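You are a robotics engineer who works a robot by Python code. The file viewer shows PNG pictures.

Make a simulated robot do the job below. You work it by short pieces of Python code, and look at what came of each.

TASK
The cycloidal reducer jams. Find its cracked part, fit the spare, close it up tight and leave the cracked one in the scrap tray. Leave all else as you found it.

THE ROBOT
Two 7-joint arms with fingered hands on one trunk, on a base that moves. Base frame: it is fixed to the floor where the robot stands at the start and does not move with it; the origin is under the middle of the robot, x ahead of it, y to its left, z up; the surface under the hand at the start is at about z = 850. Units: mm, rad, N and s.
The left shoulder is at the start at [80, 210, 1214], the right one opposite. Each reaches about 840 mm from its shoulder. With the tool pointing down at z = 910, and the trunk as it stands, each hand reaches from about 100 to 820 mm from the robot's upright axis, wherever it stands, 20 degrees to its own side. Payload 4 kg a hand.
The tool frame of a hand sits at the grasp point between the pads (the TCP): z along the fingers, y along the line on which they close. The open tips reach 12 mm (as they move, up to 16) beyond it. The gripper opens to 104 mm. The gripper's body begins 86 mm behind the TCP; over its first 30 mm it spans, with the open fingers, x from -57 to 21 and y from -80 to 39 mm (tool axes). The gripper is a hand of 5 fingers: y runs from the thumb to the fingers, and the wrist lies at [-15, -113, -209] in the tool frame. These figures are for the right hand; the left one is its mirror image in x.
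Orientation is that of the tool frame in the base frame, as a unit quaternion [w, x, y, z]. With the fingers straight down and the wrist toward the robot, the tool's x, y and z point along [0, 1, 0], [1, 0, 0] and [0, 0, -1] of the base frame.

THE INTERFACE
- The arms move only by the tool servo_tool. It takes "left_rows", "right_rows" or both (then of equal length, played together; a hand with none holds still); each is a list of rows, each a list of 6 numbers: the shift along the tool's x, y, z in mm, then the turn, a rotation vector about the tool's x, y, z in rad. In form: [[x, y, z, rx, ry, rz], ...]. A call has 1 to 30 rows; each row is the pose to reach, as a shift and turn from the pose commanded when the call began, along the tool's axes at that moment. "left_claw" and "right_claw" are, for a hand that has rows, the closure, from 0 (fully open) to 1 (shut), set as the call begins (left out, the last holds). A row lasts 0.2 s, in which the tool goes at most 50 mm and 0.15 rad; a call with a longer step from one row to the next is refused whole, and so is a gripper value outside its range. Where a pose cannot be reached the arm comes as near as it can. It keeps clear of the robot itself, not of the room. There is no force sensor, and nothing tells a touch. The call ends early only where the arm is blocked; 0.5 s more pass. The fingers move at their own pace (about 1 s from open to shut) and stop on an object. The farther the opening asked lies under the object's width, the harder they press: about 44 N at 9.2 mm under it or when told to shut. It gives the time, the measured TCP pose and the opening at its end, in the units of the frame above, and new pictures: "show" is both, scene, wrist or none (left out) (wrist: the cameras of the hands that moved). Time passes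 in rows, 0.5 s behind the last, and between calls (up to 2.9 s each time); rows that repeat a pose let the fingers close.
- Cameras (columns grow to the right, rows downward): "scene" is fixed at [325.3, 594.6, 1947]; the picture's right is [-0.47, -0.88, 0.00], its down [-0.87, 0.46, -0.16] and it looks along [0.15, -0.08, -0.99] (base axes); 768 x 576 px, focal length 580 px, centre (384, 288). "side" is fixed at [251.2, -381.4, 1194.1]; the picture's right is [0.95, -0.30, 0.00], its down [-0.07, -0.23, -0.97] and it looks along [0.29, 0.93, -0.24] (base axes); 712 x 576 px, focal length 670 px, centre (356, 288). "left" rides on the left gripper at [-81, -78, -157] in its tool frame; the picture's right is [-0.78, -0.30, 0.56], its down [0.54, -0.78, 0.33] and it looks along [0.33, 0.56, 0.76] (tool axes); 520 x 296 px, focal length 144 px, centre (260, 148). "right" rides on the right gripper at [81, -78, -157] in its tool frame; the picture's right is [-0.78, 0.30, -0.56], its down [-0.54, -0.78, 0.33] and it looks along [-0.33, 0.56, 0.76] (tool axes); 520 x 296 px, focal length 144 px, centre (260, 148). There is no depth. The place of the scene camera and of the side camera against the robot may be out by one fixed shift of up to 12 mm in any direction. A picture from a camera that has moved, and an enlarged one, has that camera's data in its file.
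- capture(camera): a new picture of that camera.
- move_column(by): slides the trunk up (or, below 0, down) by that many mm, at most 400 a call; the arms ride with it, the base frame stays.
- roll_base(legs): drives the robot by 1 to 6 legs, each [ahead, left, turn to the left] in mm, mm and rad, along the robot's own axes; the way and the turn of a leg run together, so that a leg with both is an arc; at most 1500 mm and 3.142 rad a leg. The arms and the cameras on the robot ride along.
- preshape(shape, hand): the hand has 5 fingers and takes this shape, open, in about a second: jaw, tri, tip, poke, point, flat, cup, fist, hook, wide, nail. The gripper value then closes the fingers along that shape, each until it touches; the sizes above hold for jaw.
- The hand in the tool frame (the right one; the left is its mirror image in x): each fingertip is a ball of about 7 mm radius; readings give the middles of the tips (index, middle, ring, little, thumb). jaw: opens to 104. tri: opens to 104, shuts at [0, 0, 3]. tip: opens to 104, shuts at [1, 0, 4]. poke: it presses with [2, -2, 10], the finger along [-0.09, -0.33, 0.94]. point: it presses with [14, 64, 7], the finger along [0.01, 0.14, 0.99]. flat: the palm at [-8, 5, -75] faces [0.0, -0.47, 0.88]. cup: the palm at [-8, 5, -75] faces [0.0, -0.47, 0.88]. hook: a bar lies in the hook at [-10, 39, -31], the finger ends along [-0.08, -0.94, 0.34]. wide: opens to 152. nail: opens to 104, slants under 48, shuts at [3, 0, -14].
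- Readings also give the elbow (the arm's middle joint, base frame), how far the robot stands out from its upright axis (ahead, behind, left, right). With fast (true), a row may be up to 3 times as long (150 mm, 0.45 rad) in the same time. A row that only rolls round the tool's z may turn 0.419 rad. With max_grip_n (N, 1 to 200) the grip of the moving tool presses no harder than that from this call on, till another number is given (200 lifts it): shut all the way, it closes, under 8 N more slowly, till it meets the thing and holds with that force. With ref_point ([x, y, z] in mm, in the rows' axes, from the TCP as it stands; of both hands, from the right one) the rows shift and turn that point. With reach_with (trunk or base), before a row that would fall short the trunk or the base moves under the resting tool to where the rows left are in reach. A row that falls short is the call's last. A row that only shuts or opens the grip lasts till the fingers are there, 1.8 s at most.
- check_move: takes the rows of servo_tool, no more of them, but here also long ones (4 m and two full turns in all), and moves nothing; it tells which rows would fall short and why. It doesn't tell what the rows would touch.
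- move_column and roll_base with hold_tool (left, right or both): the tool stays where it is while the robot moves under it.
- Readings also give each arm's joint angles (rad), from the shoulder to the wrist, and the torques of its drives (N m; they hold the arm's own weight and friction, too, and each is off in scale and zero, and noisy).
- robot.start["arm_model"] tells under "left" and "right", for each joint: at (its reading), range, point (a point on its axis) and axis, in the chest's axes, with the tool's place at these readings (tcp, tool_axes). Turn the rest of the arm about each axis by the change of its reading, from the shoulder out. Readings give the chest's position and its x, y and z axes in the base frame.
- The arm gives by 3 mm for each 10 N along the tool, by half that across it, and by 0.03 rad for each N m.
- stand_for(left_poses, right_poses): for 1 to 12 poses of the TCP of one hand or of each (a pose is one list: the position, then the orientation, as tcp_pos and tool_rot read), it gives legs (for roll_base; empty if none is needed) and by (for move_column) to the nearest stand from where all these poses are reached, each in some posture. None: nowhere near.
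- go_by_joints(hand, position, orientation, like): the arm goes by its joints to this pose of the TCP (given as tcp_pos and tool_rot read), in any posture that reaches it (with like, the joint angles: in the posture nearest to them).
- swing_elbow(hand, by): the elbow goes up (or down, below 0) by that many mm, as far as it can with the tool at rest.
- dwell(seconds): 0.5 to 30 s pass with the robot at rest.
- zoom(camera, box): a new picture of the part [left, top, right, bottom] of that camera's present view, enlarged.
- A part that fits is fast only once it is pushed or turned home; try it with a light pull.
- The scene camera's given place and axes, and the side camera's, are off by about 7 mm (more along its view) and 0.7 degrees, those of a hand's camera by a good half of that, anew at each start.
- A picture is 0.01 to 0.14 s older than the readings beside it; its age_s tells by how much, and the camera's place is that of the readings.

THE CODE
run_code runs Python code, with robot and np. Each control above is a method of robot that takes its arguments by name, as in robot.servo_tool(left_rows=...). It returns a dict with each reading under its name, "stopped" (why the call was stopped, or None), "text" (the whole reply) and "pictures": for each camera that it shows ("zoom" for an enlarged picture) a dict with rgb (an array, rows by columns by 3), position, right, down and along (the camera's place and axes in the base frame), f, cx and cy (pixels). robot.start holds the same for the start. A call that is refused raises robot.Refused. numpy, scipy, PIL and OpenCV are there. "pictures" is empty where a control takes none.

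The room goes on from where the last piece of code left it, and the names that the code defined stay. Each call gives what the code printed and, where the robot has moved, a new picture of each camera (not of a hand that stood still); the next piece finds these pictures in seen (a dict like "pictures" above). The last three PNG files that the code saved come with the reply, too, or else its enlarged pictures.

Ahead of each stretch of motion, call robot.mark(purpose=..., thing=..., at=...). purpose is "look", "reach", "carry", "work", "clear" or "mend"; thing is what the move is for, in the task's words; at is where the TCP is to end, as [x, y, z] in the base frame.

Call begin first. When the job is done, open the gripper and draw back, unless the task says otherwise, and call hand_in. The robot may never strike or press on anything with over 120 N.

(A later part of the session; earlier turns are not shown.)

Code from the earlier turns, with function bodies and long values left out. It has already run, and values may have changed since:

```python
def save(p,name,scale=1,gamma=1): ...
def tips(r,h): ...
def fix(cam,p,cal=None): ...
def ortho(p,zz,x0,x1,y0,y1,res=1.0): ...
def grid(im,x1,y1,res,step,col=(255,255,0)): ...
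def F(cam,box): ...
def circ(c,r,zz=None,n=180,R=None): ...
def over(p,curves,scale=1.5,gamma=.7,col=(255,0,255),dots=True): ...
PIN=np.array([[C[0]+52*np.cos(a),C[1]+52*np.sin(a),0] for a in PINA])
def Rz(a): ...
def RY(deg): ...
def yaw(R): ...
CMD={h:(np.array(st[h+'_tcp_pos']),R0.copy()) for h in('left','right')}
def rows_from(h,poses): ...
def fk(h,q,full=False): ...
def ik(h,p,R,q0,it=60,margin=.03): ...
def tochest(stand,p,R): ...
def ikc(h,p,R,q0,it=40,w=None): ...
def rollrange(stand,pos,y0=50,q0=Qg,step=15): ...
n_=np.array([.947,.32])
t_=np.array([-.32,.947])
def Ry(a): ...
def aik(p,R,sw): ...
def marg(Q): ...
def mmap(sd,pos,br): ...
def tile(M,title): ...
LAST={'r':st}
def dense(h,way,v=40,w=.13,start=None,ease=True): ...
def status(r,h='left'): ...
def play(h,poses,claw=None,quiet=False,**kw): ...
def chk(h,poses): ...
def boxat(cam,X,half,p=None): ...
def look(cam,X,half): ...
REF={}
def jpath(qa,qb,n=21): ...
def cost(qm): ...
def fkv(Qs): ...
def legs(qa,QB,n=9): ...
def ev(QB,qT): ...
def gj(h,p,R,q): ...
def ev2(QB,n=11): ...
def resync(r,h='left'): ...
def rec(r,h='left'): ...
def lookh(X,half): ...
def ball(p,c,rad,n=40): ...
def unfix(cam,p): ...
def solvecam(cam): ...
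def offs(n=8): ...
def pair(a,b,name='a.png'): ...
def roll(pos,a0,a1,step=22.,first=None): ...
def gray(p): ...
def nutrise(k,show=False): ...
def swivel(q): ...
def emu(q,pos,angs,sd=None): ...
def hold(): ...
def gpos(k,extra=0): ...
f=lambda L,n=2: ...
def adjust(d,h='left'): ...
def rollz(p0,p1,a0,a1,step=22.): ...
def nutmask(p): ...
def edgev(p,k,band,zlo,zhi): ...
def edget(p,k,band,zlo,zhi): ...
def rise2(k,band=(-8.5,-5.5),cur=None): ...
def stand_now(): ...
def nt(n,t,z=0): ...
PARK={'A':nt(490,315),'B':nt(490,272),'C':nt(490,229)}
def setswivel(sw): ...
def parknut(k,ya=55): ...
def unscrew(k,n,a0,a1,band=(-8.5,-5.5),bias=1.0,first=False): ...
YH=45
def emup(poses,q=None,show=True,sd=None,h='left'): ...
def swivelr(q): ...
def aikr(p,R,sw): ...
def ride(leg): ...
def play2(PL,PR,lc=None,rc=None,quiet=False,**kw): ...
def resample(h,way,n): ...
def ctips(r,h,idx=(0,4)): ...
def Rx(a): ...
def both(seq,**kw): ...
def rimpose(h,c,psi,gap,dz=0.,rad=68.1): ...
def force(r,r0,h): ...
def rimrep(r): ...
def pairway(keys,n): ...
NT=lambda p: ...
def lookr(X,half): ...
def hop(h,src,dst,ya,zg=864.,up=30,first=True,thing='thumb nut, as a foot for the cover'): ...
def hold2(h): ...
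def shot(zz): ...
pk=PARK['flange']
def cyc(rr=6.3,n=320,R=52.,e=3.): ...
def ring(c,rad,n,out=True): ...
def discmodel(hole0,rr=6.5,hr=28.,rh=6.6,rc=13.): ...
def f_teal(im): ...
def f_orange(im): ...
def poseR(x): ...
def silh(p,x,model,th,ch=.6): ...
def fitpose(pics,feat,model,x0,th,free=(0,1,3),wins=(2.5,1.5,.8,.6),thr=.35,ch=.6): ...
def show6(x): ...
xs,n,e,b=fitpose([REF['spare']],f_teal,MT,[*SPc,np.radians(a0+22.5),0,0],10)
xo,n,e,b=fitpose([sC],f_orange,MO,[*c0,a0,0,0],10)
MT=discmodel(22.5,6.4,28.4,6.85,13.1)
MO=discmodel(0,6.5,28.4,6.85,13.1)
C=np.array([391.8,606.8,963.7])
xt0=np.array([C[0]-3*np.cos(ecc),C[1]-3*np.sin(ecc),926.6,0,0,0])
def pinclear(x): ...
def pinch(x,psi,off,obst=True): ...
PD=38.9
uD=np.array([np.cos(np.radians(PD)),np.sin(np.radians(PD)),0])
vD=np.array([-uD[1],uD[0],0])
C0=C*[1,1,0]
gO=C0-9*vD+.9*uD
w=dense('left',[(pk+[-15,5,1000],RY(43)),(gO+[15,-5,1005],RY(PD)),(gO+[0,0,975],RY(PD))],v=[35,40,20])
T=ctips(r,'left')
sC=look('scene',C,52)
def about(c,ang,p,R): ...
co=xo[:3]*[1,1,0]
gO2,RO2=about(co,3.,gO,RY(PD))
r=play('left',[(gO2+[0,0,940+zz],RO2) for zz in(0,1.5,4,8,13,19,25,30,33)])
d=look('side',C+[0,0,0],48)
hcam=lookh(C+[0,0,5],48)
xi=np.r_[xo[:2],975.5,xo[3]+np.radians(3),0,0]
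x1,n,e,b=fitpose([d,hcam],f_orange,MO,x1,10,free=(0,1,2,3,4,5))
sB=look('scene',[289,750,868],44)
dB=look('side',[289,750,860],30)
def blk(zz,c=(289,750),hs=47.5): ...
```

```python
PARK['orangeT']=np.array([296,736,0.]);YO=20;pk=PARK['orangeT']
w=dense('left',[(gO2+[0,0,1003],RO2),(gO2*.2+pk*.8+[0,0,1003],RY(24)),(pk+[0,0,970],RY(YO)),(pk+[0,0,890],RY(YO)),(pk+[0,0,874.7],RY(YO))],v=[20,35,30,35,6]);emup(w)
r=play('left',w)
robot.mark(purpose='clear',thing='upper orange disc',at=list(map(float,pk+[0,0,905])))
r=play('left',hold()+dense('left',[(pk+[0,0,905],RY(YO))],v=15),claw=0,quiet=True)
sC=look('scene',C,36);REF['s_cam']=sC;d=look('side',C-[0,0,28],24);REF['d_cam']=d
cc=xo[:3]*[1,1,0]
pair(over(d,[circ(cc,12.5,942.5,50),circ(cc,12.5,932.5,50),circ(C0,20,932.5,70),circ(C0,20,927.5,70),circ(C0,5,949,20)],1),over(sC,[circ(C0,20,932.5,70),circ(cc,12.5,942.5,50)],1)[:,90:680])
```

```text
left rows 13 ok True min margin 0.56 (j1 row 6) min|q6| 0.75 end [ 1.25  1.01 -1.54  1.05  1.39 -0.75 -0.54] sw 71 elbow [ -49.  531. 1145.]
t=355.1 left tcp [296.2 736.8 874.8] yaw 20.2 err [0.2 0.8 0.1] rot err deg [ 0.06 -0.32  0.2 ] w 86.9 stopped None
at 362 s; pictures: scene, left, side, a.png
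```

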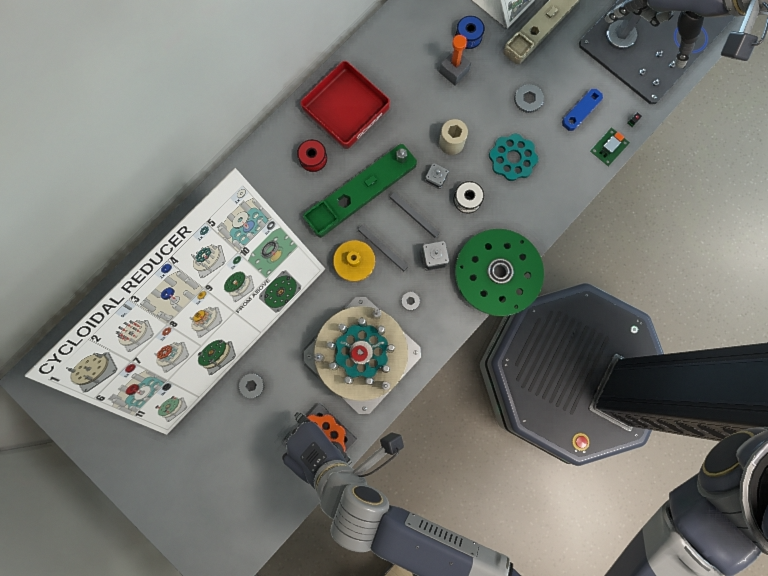

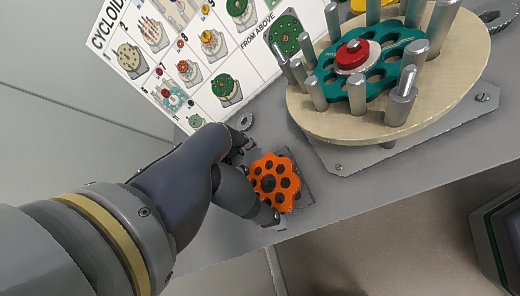

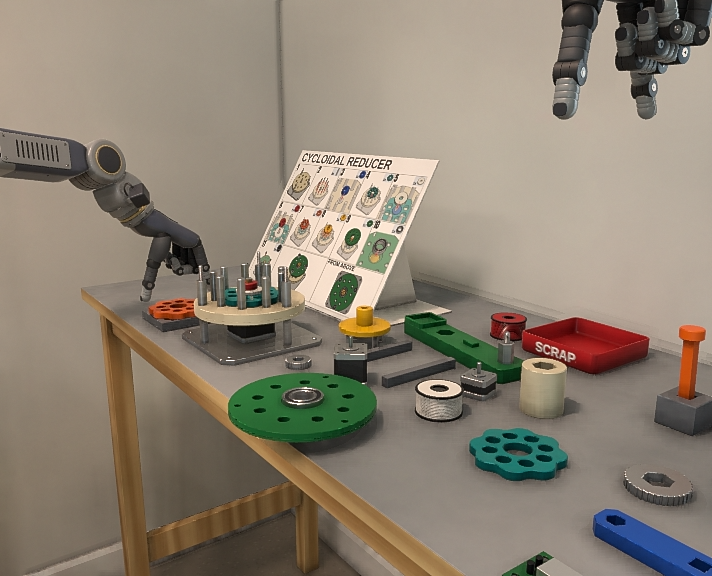

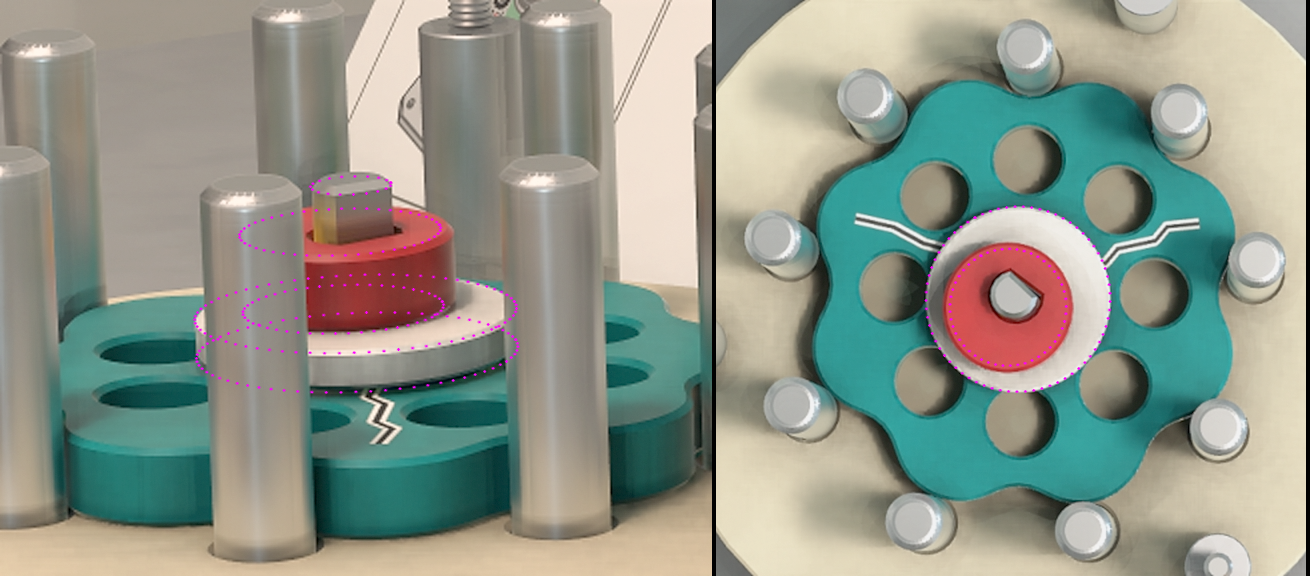

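```python
import inspect
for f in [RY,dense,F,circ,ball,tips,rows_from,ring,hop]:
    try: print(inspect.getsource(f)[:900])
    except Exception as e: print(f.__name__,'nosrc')
ps=look('scene',np.array([391.8,606.8,935]),75);pd=look('side',np.array([391.8,606.8,935]),60)
pair(over(ps,[],1.2),over(pd,[],1.2),'a.png')
sc=robot.capture(camera='scene')['pictures']['scene'];save(sc,'b.png',1.5)
print(LAST['r']['text'])
```

```text
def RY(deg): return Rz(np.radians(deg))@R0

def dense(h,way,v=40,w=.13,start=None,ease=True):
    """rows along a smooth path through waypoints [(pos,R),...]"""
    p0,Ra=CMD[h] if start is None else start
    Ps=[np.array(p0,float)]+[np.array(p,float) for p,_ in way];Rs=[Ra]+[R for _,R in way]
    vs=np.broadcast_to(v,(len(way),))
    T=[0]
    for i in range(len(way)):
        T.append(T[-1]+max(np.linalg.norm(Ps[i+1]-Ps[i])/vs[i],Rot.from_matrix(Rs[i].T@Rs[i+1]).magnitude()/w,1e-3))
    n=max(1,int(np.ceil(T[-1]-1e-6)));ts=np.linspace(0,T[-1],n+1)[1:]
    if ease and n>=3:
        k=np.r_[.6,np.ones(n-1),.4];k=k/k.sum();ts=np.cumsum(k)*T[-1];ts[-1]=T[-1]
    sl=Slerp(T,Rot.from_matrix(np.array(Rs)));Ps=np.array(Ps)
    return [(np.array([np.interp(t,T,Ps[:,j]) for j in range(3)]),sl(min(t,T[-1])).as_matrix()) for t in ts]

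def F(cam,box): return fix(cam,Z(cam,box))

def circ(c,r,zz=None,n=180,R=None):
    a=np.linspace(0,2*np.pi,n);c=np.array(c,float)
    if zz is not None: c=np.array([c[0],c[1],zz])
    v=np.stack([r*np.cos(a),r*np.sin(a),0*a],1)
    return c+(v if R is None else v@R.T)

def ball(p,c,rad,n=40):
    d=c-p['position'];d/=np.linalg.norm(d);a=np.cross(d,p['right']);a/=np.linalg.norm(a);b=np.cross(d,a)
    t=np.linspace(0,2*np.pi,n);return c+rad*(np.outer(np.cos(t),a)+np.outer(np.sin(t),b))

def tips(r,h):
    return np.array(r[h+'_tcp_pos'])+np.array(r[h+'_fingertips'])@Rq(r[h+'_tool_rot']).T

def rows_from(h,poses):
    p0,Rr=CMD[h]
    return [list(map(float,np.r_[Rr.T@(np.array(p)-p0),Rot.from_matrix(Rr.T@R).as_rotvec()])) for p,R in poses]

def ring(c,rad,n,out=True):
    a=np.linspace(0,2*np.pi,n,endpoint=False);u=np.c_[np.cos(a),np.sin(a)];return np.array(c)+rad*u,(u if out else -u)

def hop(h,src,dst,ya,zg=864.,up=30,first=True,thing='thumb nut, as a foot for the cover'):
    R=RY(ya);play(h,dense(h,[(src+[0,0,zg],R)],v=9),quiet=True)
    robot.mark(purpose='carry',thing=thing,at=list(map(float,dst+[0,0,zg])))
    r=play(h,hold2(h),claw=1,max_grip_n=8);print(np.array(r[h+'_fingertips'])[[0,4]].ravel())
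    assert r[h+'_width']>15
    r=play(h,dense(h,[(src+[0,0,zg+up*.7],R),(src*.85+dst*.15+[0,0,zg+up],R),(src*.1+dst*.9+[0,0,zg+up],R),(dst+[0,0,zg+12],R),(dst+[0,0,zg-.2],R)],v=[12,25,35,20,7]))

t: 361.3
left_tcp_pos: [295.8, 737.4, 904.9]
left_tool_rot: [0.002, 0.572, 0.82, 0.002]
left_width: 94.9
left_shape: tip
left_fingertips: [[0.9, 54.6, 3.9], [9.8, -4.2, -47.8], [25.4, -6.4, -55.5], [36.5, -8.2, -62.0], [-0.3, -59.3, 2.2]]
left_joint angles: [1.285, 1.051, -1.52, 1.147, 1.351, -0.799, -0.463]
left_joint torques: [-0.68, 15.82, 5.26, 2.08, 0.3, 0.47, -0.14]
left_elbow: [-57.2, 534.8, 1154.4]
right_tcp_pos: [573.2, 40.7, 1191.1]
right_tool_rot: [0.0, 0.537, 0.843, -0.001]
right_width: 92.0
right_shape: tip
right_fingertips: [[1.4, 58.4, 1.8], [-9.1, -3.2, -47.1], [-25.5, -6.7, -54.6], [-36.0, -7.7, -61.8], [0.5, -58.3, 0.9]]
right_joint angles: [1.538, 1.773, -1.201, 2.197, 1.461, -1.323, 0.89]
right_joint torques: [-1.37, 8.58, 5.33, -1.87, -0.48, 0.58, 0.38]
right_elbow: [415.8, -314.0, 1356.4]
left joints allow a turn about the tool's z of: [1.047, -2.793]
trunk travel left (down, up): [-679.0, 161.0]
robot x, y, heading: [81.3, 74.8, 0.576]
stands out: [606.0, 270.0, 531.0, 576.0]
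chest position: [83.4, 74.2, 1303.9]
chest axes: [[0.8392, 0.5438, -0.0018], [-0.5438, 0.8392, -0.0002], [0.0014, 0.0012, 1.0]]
at 365 s; pictures: a.png, b.png
```

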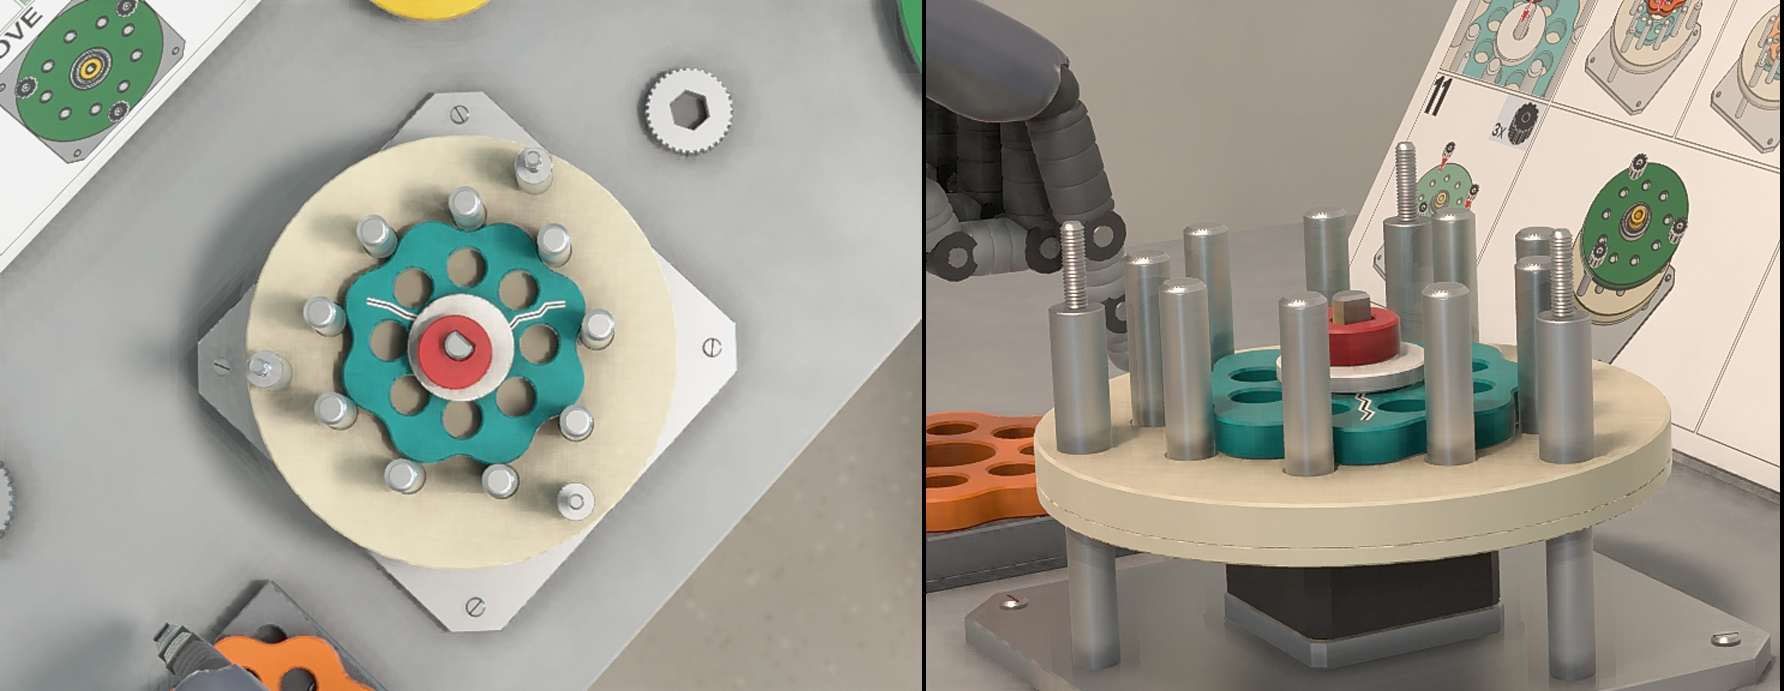

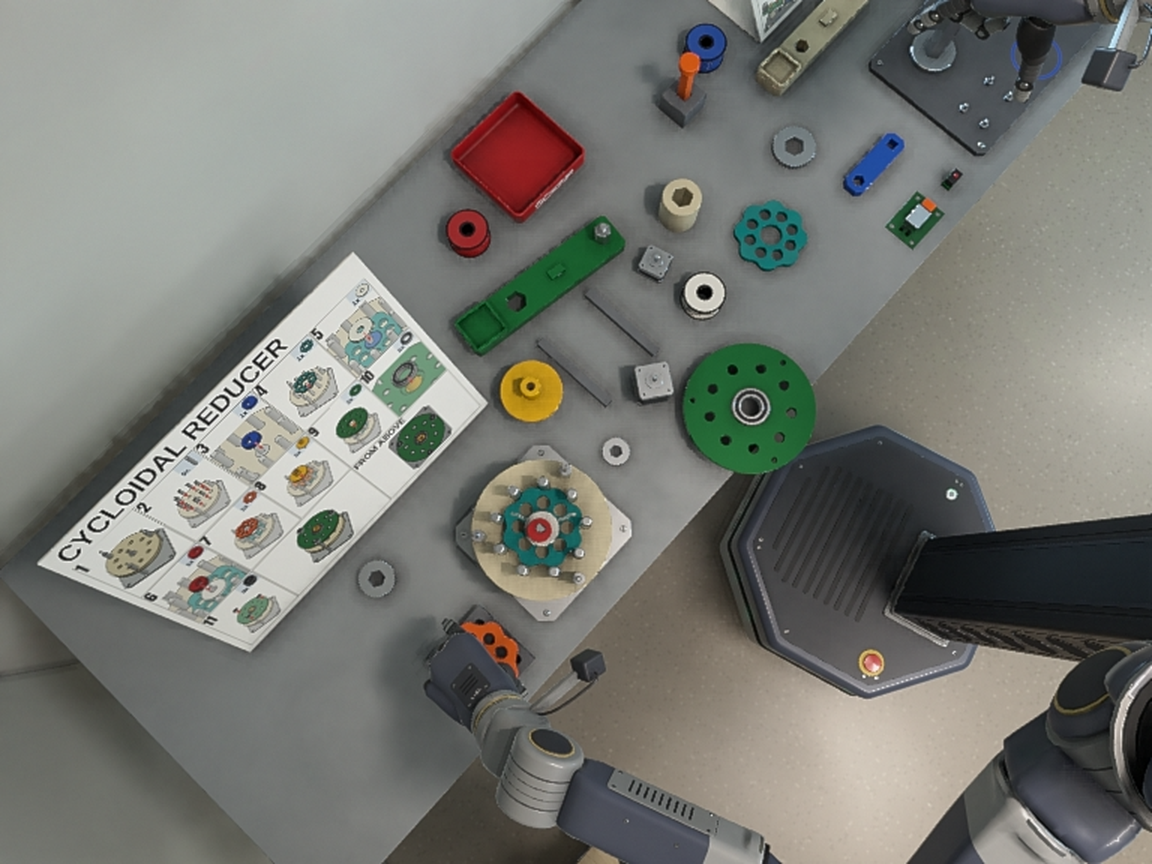

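```python
p0,Rc=CMD['left']
pdh=look('side',p0+[0,0,45],85)
ph=fix('left',robot.capture(camera='left')['pictures']['left'])
phz=lookh(p0+Rc@np.array([15,10,-35]),85)
T=np.array(LAST['r']['left_fingertips'])@Rc.T+p0
save(over(pdh,[ball(pdh,t,7) for t in T],1.5),'a.png');save(over(phz,[ball(phz,t,7) for t in T],2),'b.png')
print(pdh['rgb'].shape,phz['rgb'].shape)
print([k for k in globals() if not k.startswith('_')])
```

```text
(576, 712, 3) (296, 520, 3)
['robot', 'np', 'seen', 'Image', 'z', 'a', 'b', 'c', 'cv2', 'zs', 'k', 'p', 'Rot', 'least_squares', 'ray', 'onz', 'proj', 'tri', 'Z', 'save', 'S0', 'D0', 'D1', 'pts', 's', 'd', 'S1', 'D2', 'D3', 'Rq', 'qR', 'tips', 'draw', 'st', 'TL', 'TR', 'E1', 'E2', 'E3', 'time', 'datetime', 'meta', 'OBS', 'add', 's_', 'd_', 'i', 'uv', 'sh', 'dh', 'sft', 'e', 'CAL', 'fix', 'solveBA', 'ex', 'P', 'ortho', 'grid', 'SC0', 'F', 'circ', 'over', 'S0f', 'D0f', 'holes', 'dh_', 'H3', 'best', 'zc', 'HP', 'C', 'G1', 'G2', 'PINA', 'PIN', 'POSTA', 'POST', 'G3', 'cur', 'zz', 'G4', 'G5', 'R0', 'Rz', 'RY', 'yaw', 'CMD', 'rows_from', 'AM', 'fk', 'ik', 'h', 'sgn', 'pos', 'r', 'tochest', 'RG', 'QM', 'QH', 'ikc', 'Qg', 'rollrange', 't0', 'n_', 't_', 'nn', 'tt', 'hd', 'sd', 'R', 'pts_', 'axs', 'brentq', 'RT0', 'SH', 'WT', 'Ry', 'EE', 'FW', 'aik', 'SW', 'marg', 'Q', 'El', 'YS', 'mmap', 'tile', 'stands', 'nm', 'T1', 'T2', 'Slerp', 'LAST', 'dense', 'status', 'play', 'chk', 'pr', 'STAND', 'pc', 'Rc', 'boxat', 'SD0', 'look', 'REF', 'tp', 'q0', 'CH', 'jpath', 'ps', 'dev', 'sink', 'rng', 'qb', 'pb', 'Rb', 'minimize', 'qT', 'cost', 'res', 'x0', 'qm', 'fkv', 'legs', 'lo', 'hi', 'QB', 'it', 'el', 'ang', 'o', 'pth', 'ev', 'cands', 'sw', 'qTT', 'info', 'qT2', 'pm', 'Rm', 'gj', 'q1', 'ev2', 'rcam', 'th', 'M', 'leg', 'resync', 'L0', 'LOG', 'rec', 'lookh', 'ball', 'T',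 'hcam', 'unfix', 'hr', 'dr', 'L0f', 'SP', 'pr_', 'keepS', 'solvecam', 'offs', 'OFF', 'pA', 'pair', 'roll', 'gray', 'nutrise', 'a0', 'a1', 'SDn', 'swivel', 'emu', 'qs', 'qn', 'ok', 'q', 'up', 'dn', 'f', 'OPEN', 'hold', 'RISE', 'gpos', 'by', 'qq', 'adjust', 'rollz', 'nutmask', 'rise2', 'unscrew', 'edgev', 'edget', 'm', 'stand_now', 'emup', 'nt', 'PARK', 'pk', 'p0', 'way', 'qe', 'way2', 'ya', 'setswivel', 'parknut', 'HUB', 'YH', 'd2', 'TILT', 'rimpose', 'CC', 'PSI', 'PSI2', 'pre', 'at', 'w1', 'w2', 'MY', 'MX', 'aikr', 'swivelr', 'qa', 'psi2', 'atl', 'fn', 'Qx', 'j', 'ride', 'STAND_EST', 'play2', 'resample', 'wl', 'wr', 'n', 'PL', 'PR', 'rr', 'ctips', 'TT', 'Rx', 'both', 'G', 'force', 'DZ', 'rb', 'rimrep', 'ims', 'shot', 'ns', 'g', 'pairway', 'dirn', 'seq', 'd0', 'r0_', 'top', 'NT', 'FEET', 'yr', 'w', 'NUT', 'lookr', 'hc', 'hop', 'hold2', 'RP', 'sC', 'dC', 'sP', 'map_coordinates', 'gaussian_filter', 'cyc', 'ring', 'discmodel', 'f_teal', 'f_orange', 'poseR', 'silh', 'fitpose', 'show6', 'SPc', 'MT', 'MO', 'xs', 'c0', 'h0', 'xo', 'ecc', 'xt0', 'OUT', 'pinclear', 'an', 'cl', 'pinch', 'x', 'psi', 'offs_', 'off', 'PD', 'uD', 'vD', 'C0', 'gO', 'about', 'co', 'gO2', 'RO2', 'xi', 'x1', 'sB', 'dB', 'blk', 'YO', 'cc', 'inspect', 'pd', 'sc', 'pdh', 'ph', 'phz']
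at 367 s; pictures: a.png, b.png
```

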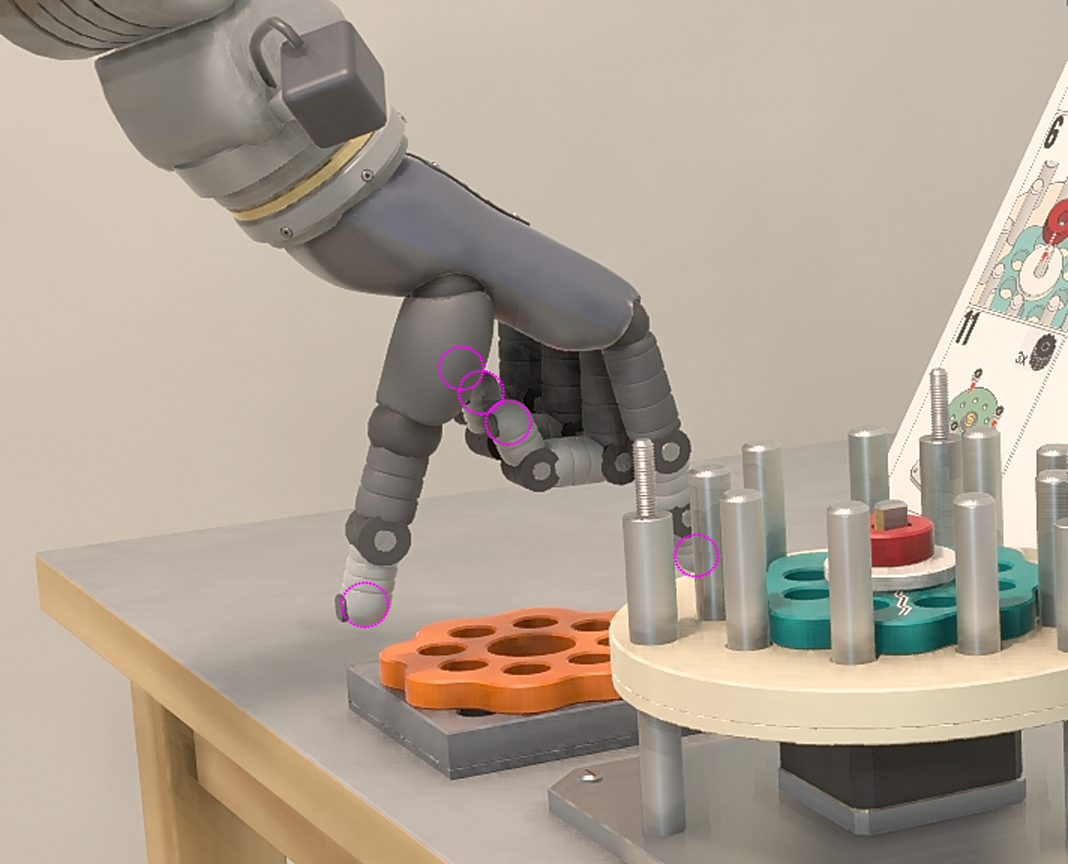

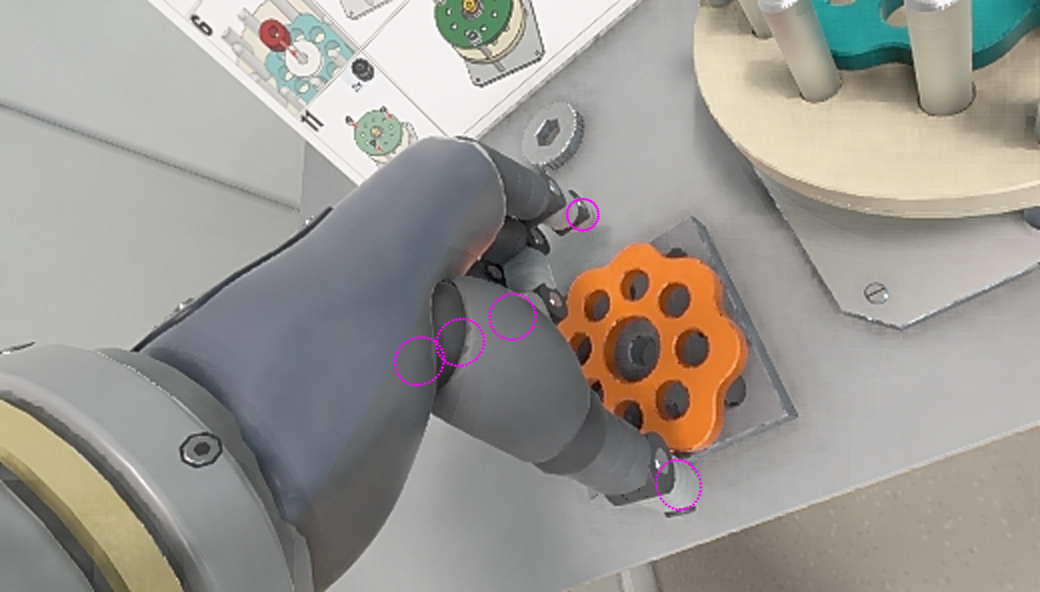

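```python
print(xt0,xs,xo)
ps=look('scene',np.array([391.8,606.8,930]),58);pd=look('side',np.array([391.8,606.8,935]),52)
REF['s_cam2']=ps;REF['d_cam2']=pd
xt,nn_,md,bi=fitpose([ps],f_teal,MT,xt0,10);print(xt,np.degrees(xt[3]),nn_,md,bi)
ps2=look('scene',np.array([391.8,606.8,940]),26);pd2=look('side',np.array([391.8,606.8,938]),26)
REF['s_camz']=ps2;REF['d_camz']=pd2
cur=[circ((390.9,609),13,942.5,60),circ((390.9,609),13,932.5,60),circ(C,20,932.3,90),circ(C,20,928,90),circ(C,5,949,30)]
pair(over(ps2,cur,1.2),over(pd2,cur,1.2),'a.png')
```

```text
[393.05 604.07 926.6    0.71   0.     0.  ] [592.8  161.86 859.6    0.15   0.     0.  ] [390.6  609.42 942.5   -0.55   0.     0.  ]
[393.25 604.99 926.6    0.66   0.     0.  ] 37.62092349372249 [407] 0.17727915428259367 0.1469675021325179
at 370 s; pictures: a.png
```

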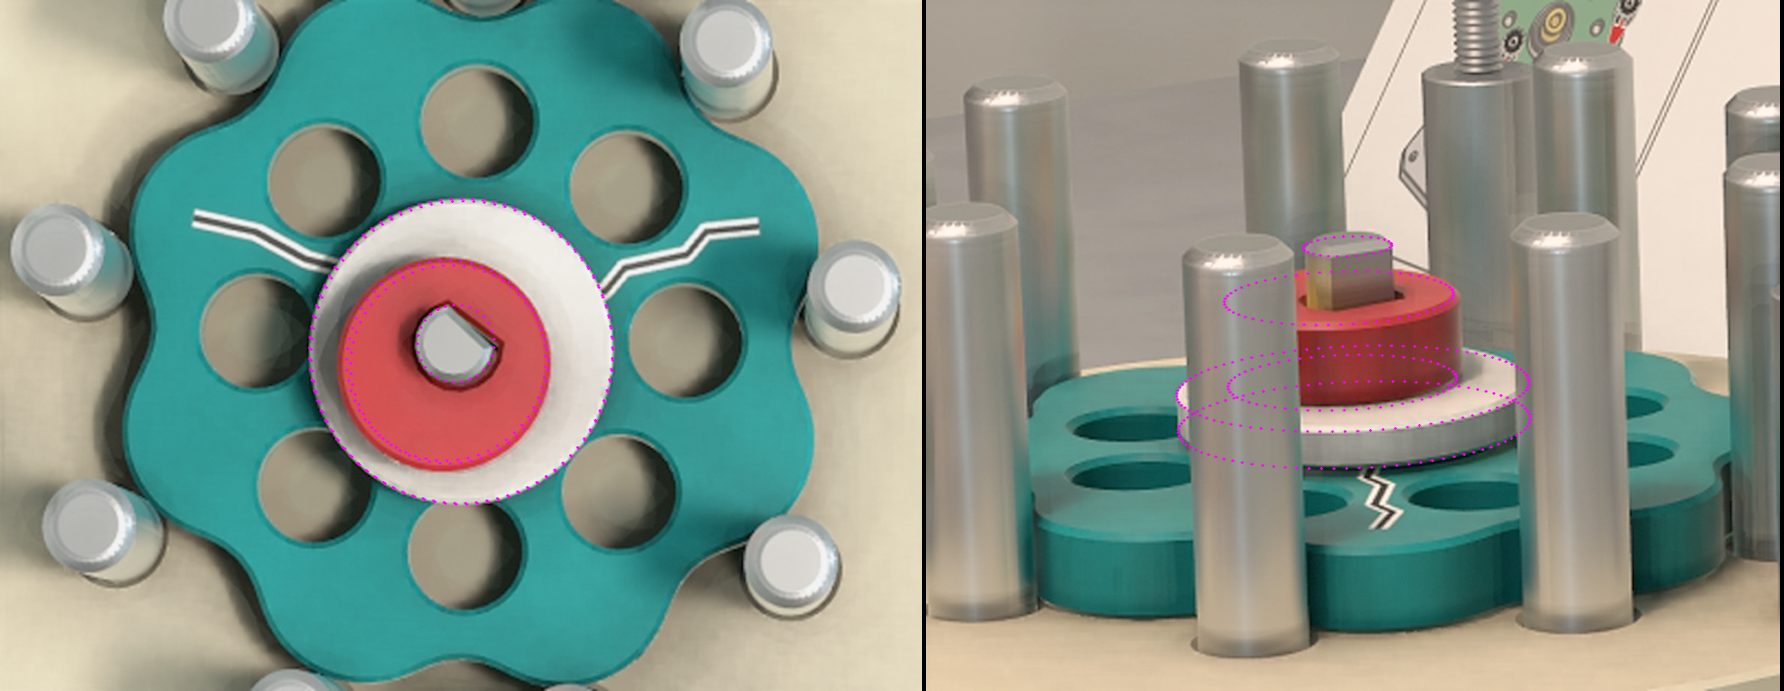

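```python
YC=17.;RC_=RY(YC);CAM=np.array([391.1,609.1,0.]);gC=CAM+[0,0,944.]
way=[((302,727,950),RY(20)),((335,682,996),RY(19)),((380,623,998),RC_),(CAM+[0,0,978],RC_),(CAM+[0,0,954],RC_),(gC,RC_)]
ps_=dense('left',way,v=[35,40,40,25,15,7]);q=emup(ps_)
PARK['cam']=np.array([388.,447,0]);emup(dense('left',[(CAM+[0,0,1000],RC_),(PARK['cam']+[0,0,1000],RC_),(PARK['cam']+[0,0,861.5],RC_)],start=(gC,RC_)),q)
robot.mark(purpose='reach',thing='red cam',at=list(map(float,gC)))
r=play('left',ps_,claw=.63)
T=ctips(r,'left');print(T,r['left_fingertips'])
pdh=look('side',gC+[0,0,15],55);phz=lookh(gC,45)
save(over(pdh,[ball(pdh,t,7) for t in T],1.5),'a.png');save(over(phz,[ball(phz,t,7) for t in T]+[circ(CAM,13,942.5,60)],2),'b.png')
```

```text
left rows 11 ok True min margin 0.57 (j1 row 1) min|q6| 0.83 end [ 1.13  1.09 -1.62  1.49  1.01 -0.85  0.15] sw 72 elbow [ -20.  553. 1168.]
left rows 10 ok True min margin 0.58 (j4 row 5) min|q6| 0.87 end [ 1.11  0.84 -1.95  1.72  0.36 -0.87  0.74] sw 64 elbow [ -10.  516. 1110.]
t=372.7 left tcp [391.1 609.9 943.3] yaw 17.2 err [ 0.   0.8 -0.7] rot err deg [0.16 0.02 0.15] w 38.9 stopped None
[[415.93 616.8  939.4 ]
 [365.87 600.97 940.9 ]] [[0.1, 26.0, 4.6], [9.1, -4.1, -46.7], [25.0, -6.5, -54.3], [35.8, -8.1, -61.9], [-0.4, -26.5, 3.1]]
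at 373 s; pictures: scene, left, side, a.png, b.png
```

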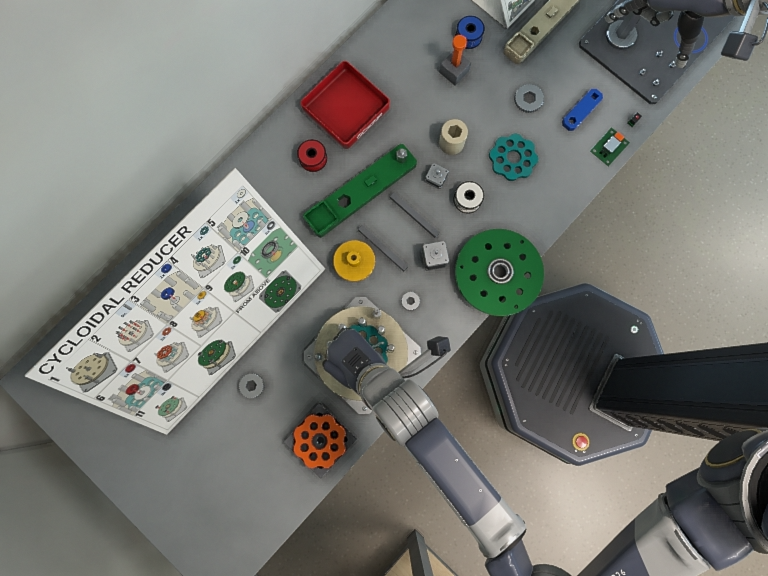

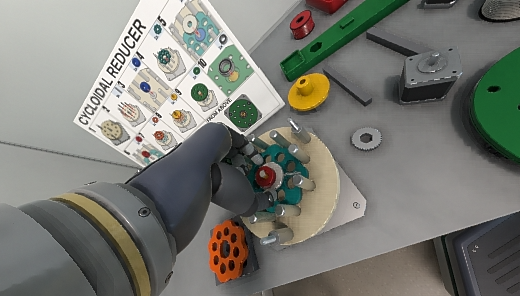

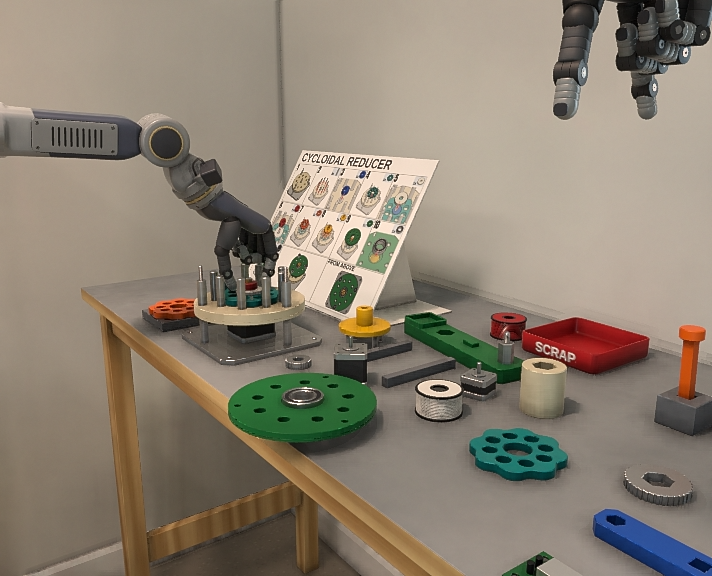

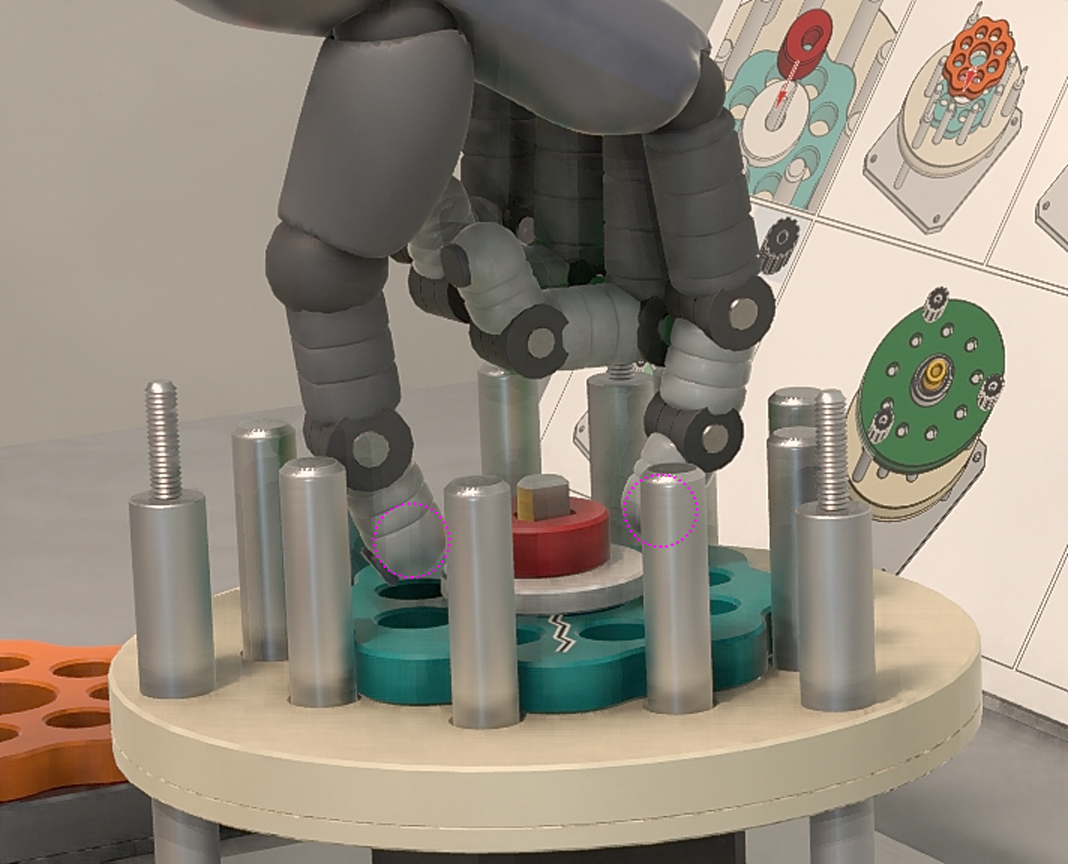

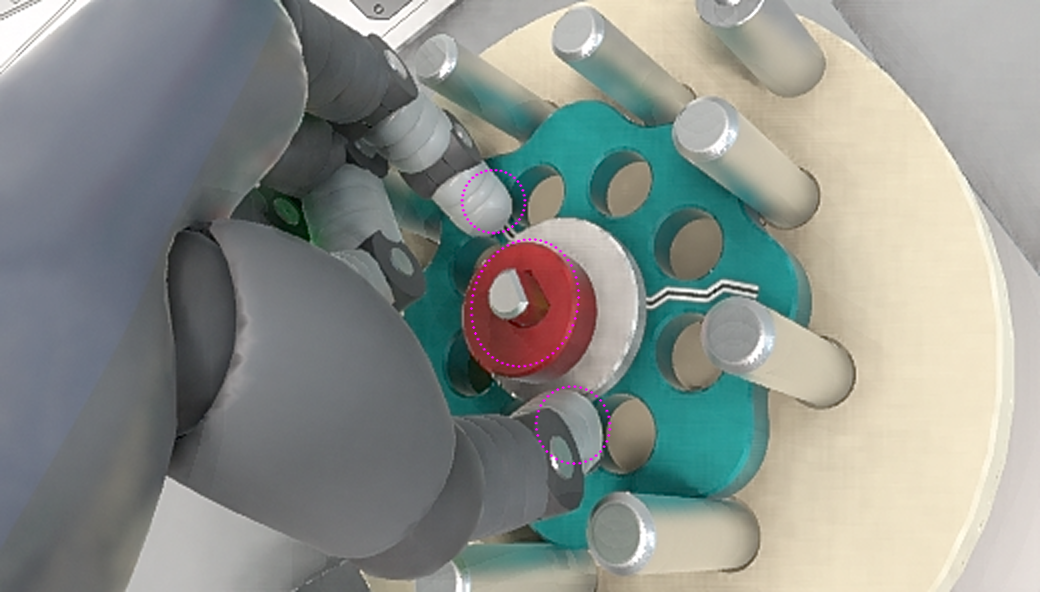

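```python
gC=CAM+[0,0,944.5]
robot.mark(purpose='carry',thing='red cam',at=list(map(float,PARK['cam']+[0,0,862.5])))
r=play('left',[(gC,RC_)],claw=1,max_grip_n=6);print(ctips(r,'left'),r['left_fingertips'])
assert r['left_width']>20
r=play('left',dense('left',[(gC+[0,0,10],RC_),(gC+[0,0,28],RC_)],v=[4,10]))
T=ctips(r,'left');print(T)
pdh=look('side',gC+[0,0,15],45);phz=lookh(gC+[0,0,25],35)
save(over(pdh,[ball(pdh,t,7) for t in T]+[circ(CAM,13,942.5+28,60)],1.3),'a.png');save(over(phz,[ball(phz,t,7) for t in T]+[circ(CAM,13,942.5+28,60)],2),'b.png')
```

```text
t=374.7 left tcp [391.  608.4 944.5] yaw 17.2 err [-0.1 -0.7  0. ] rot err deg [0.16 0.02 0.15] w 26.2 stopped None
[[407.96 614.15 940.8 ]
 [371.4  603.08 943.3 ]] [[-0.1, 17.6, 3.7], [8.4, -3.5, -50.5], [24.9, -7.0, -58.9], [36.9, -7.9, -64.2], [0.0, -20.6, 1.2]]
t=376.5 left tcp [390.4 609.6 972.3] yaw 17.2 err [-0.7  0.5 -0.2] rot err deg [0.16 0.02 0.15] w 26.2 stopped None
[[407.96 614.15 968.8 ]
 [371.4  603.08 971.3 ]]
at 377 s; pictures: scene, left, side, a.png, b.png
```

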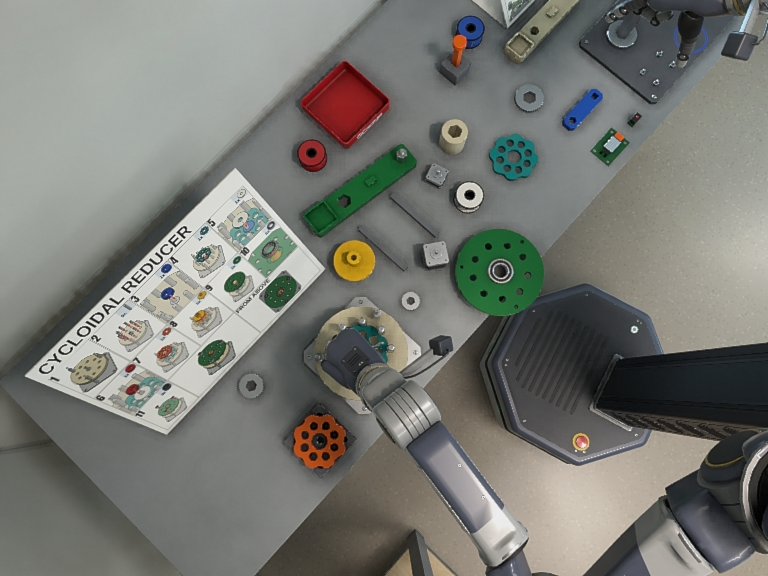

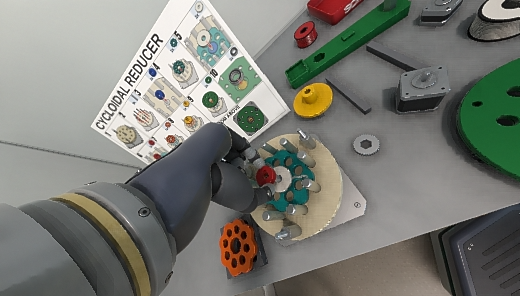

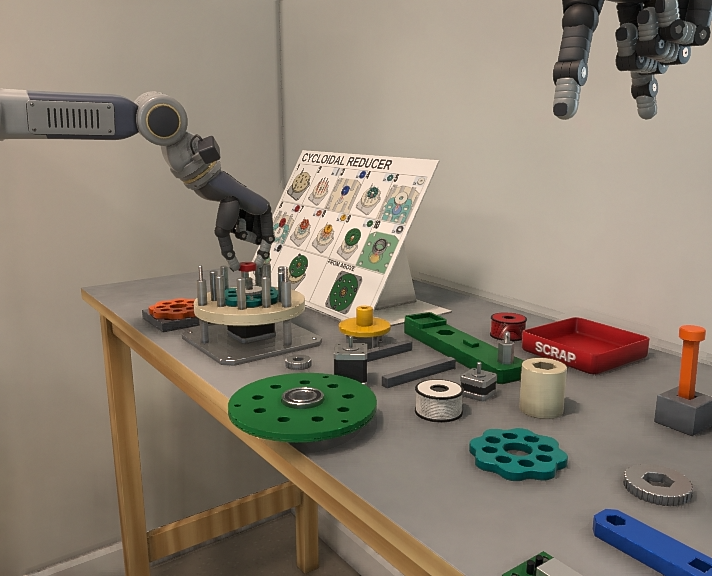

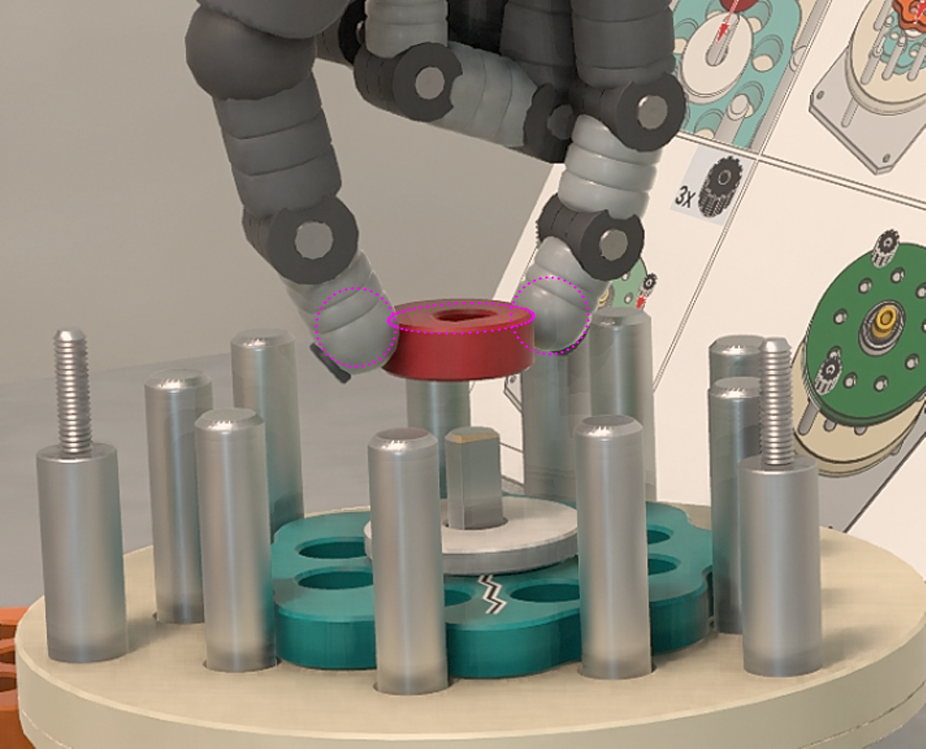

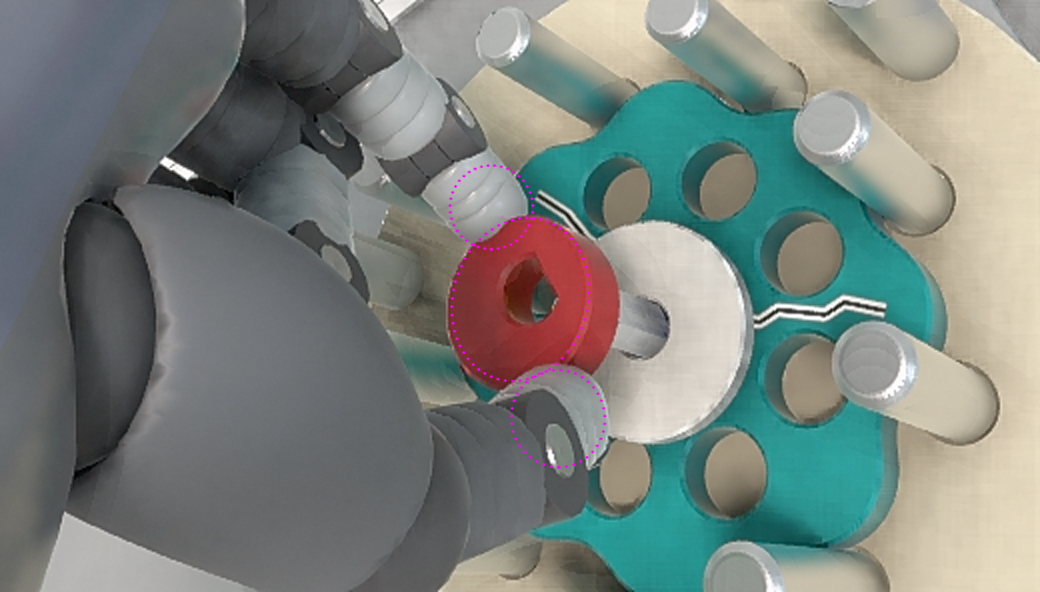

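```python
pk=PARK['cam']
way=[(CAM+[0,-6,994],RC_),((389.5,560,998),RC_),((388.3,480,990),RC_),(pk+[0,6,945],RC_),(pk+[0,0,890],RC_),(pk+[0,0,870],RC_),(pk+[0,0,862.3],RC_)]
ps_=dense('left',way,v=[20,35,40,35,35,16,6]);q=emup(ps_)
r=play('left',ps_)
T=ctips(r,'left')
pdh=look('side',pk+[0,0,865],36);phz=lookh(pk+[0,0,860],35)
save(over(pdh,[ball(pdh,t,7) for t in T]+[circ(pk,13.2,860,60),circ(pk,13.2,850,60)],1.3),'a.png');save(over(phz,[circ(pk,13.2,860,60),circ(pk,13.2,850,60)],2),'b.png')
```

```text
left rows 11 ok True min margin 0.62 (j3 row 10) min|q6| 0.87 end [ 1.12  0.83 -1.95  1.72  0.36 -0.87  0.72] sw 64 elbow [ -11.  513. 1108.]
t=381.3 left tcp [388.1 447.2 862.2] yaw 17.2 err [ 0.1  0.2 -0.1] rot err deg [0.16 0.02 0.15] w 26.2 stopped None
at 382 s; pictures: scene, left, side, a.png, b.png
```

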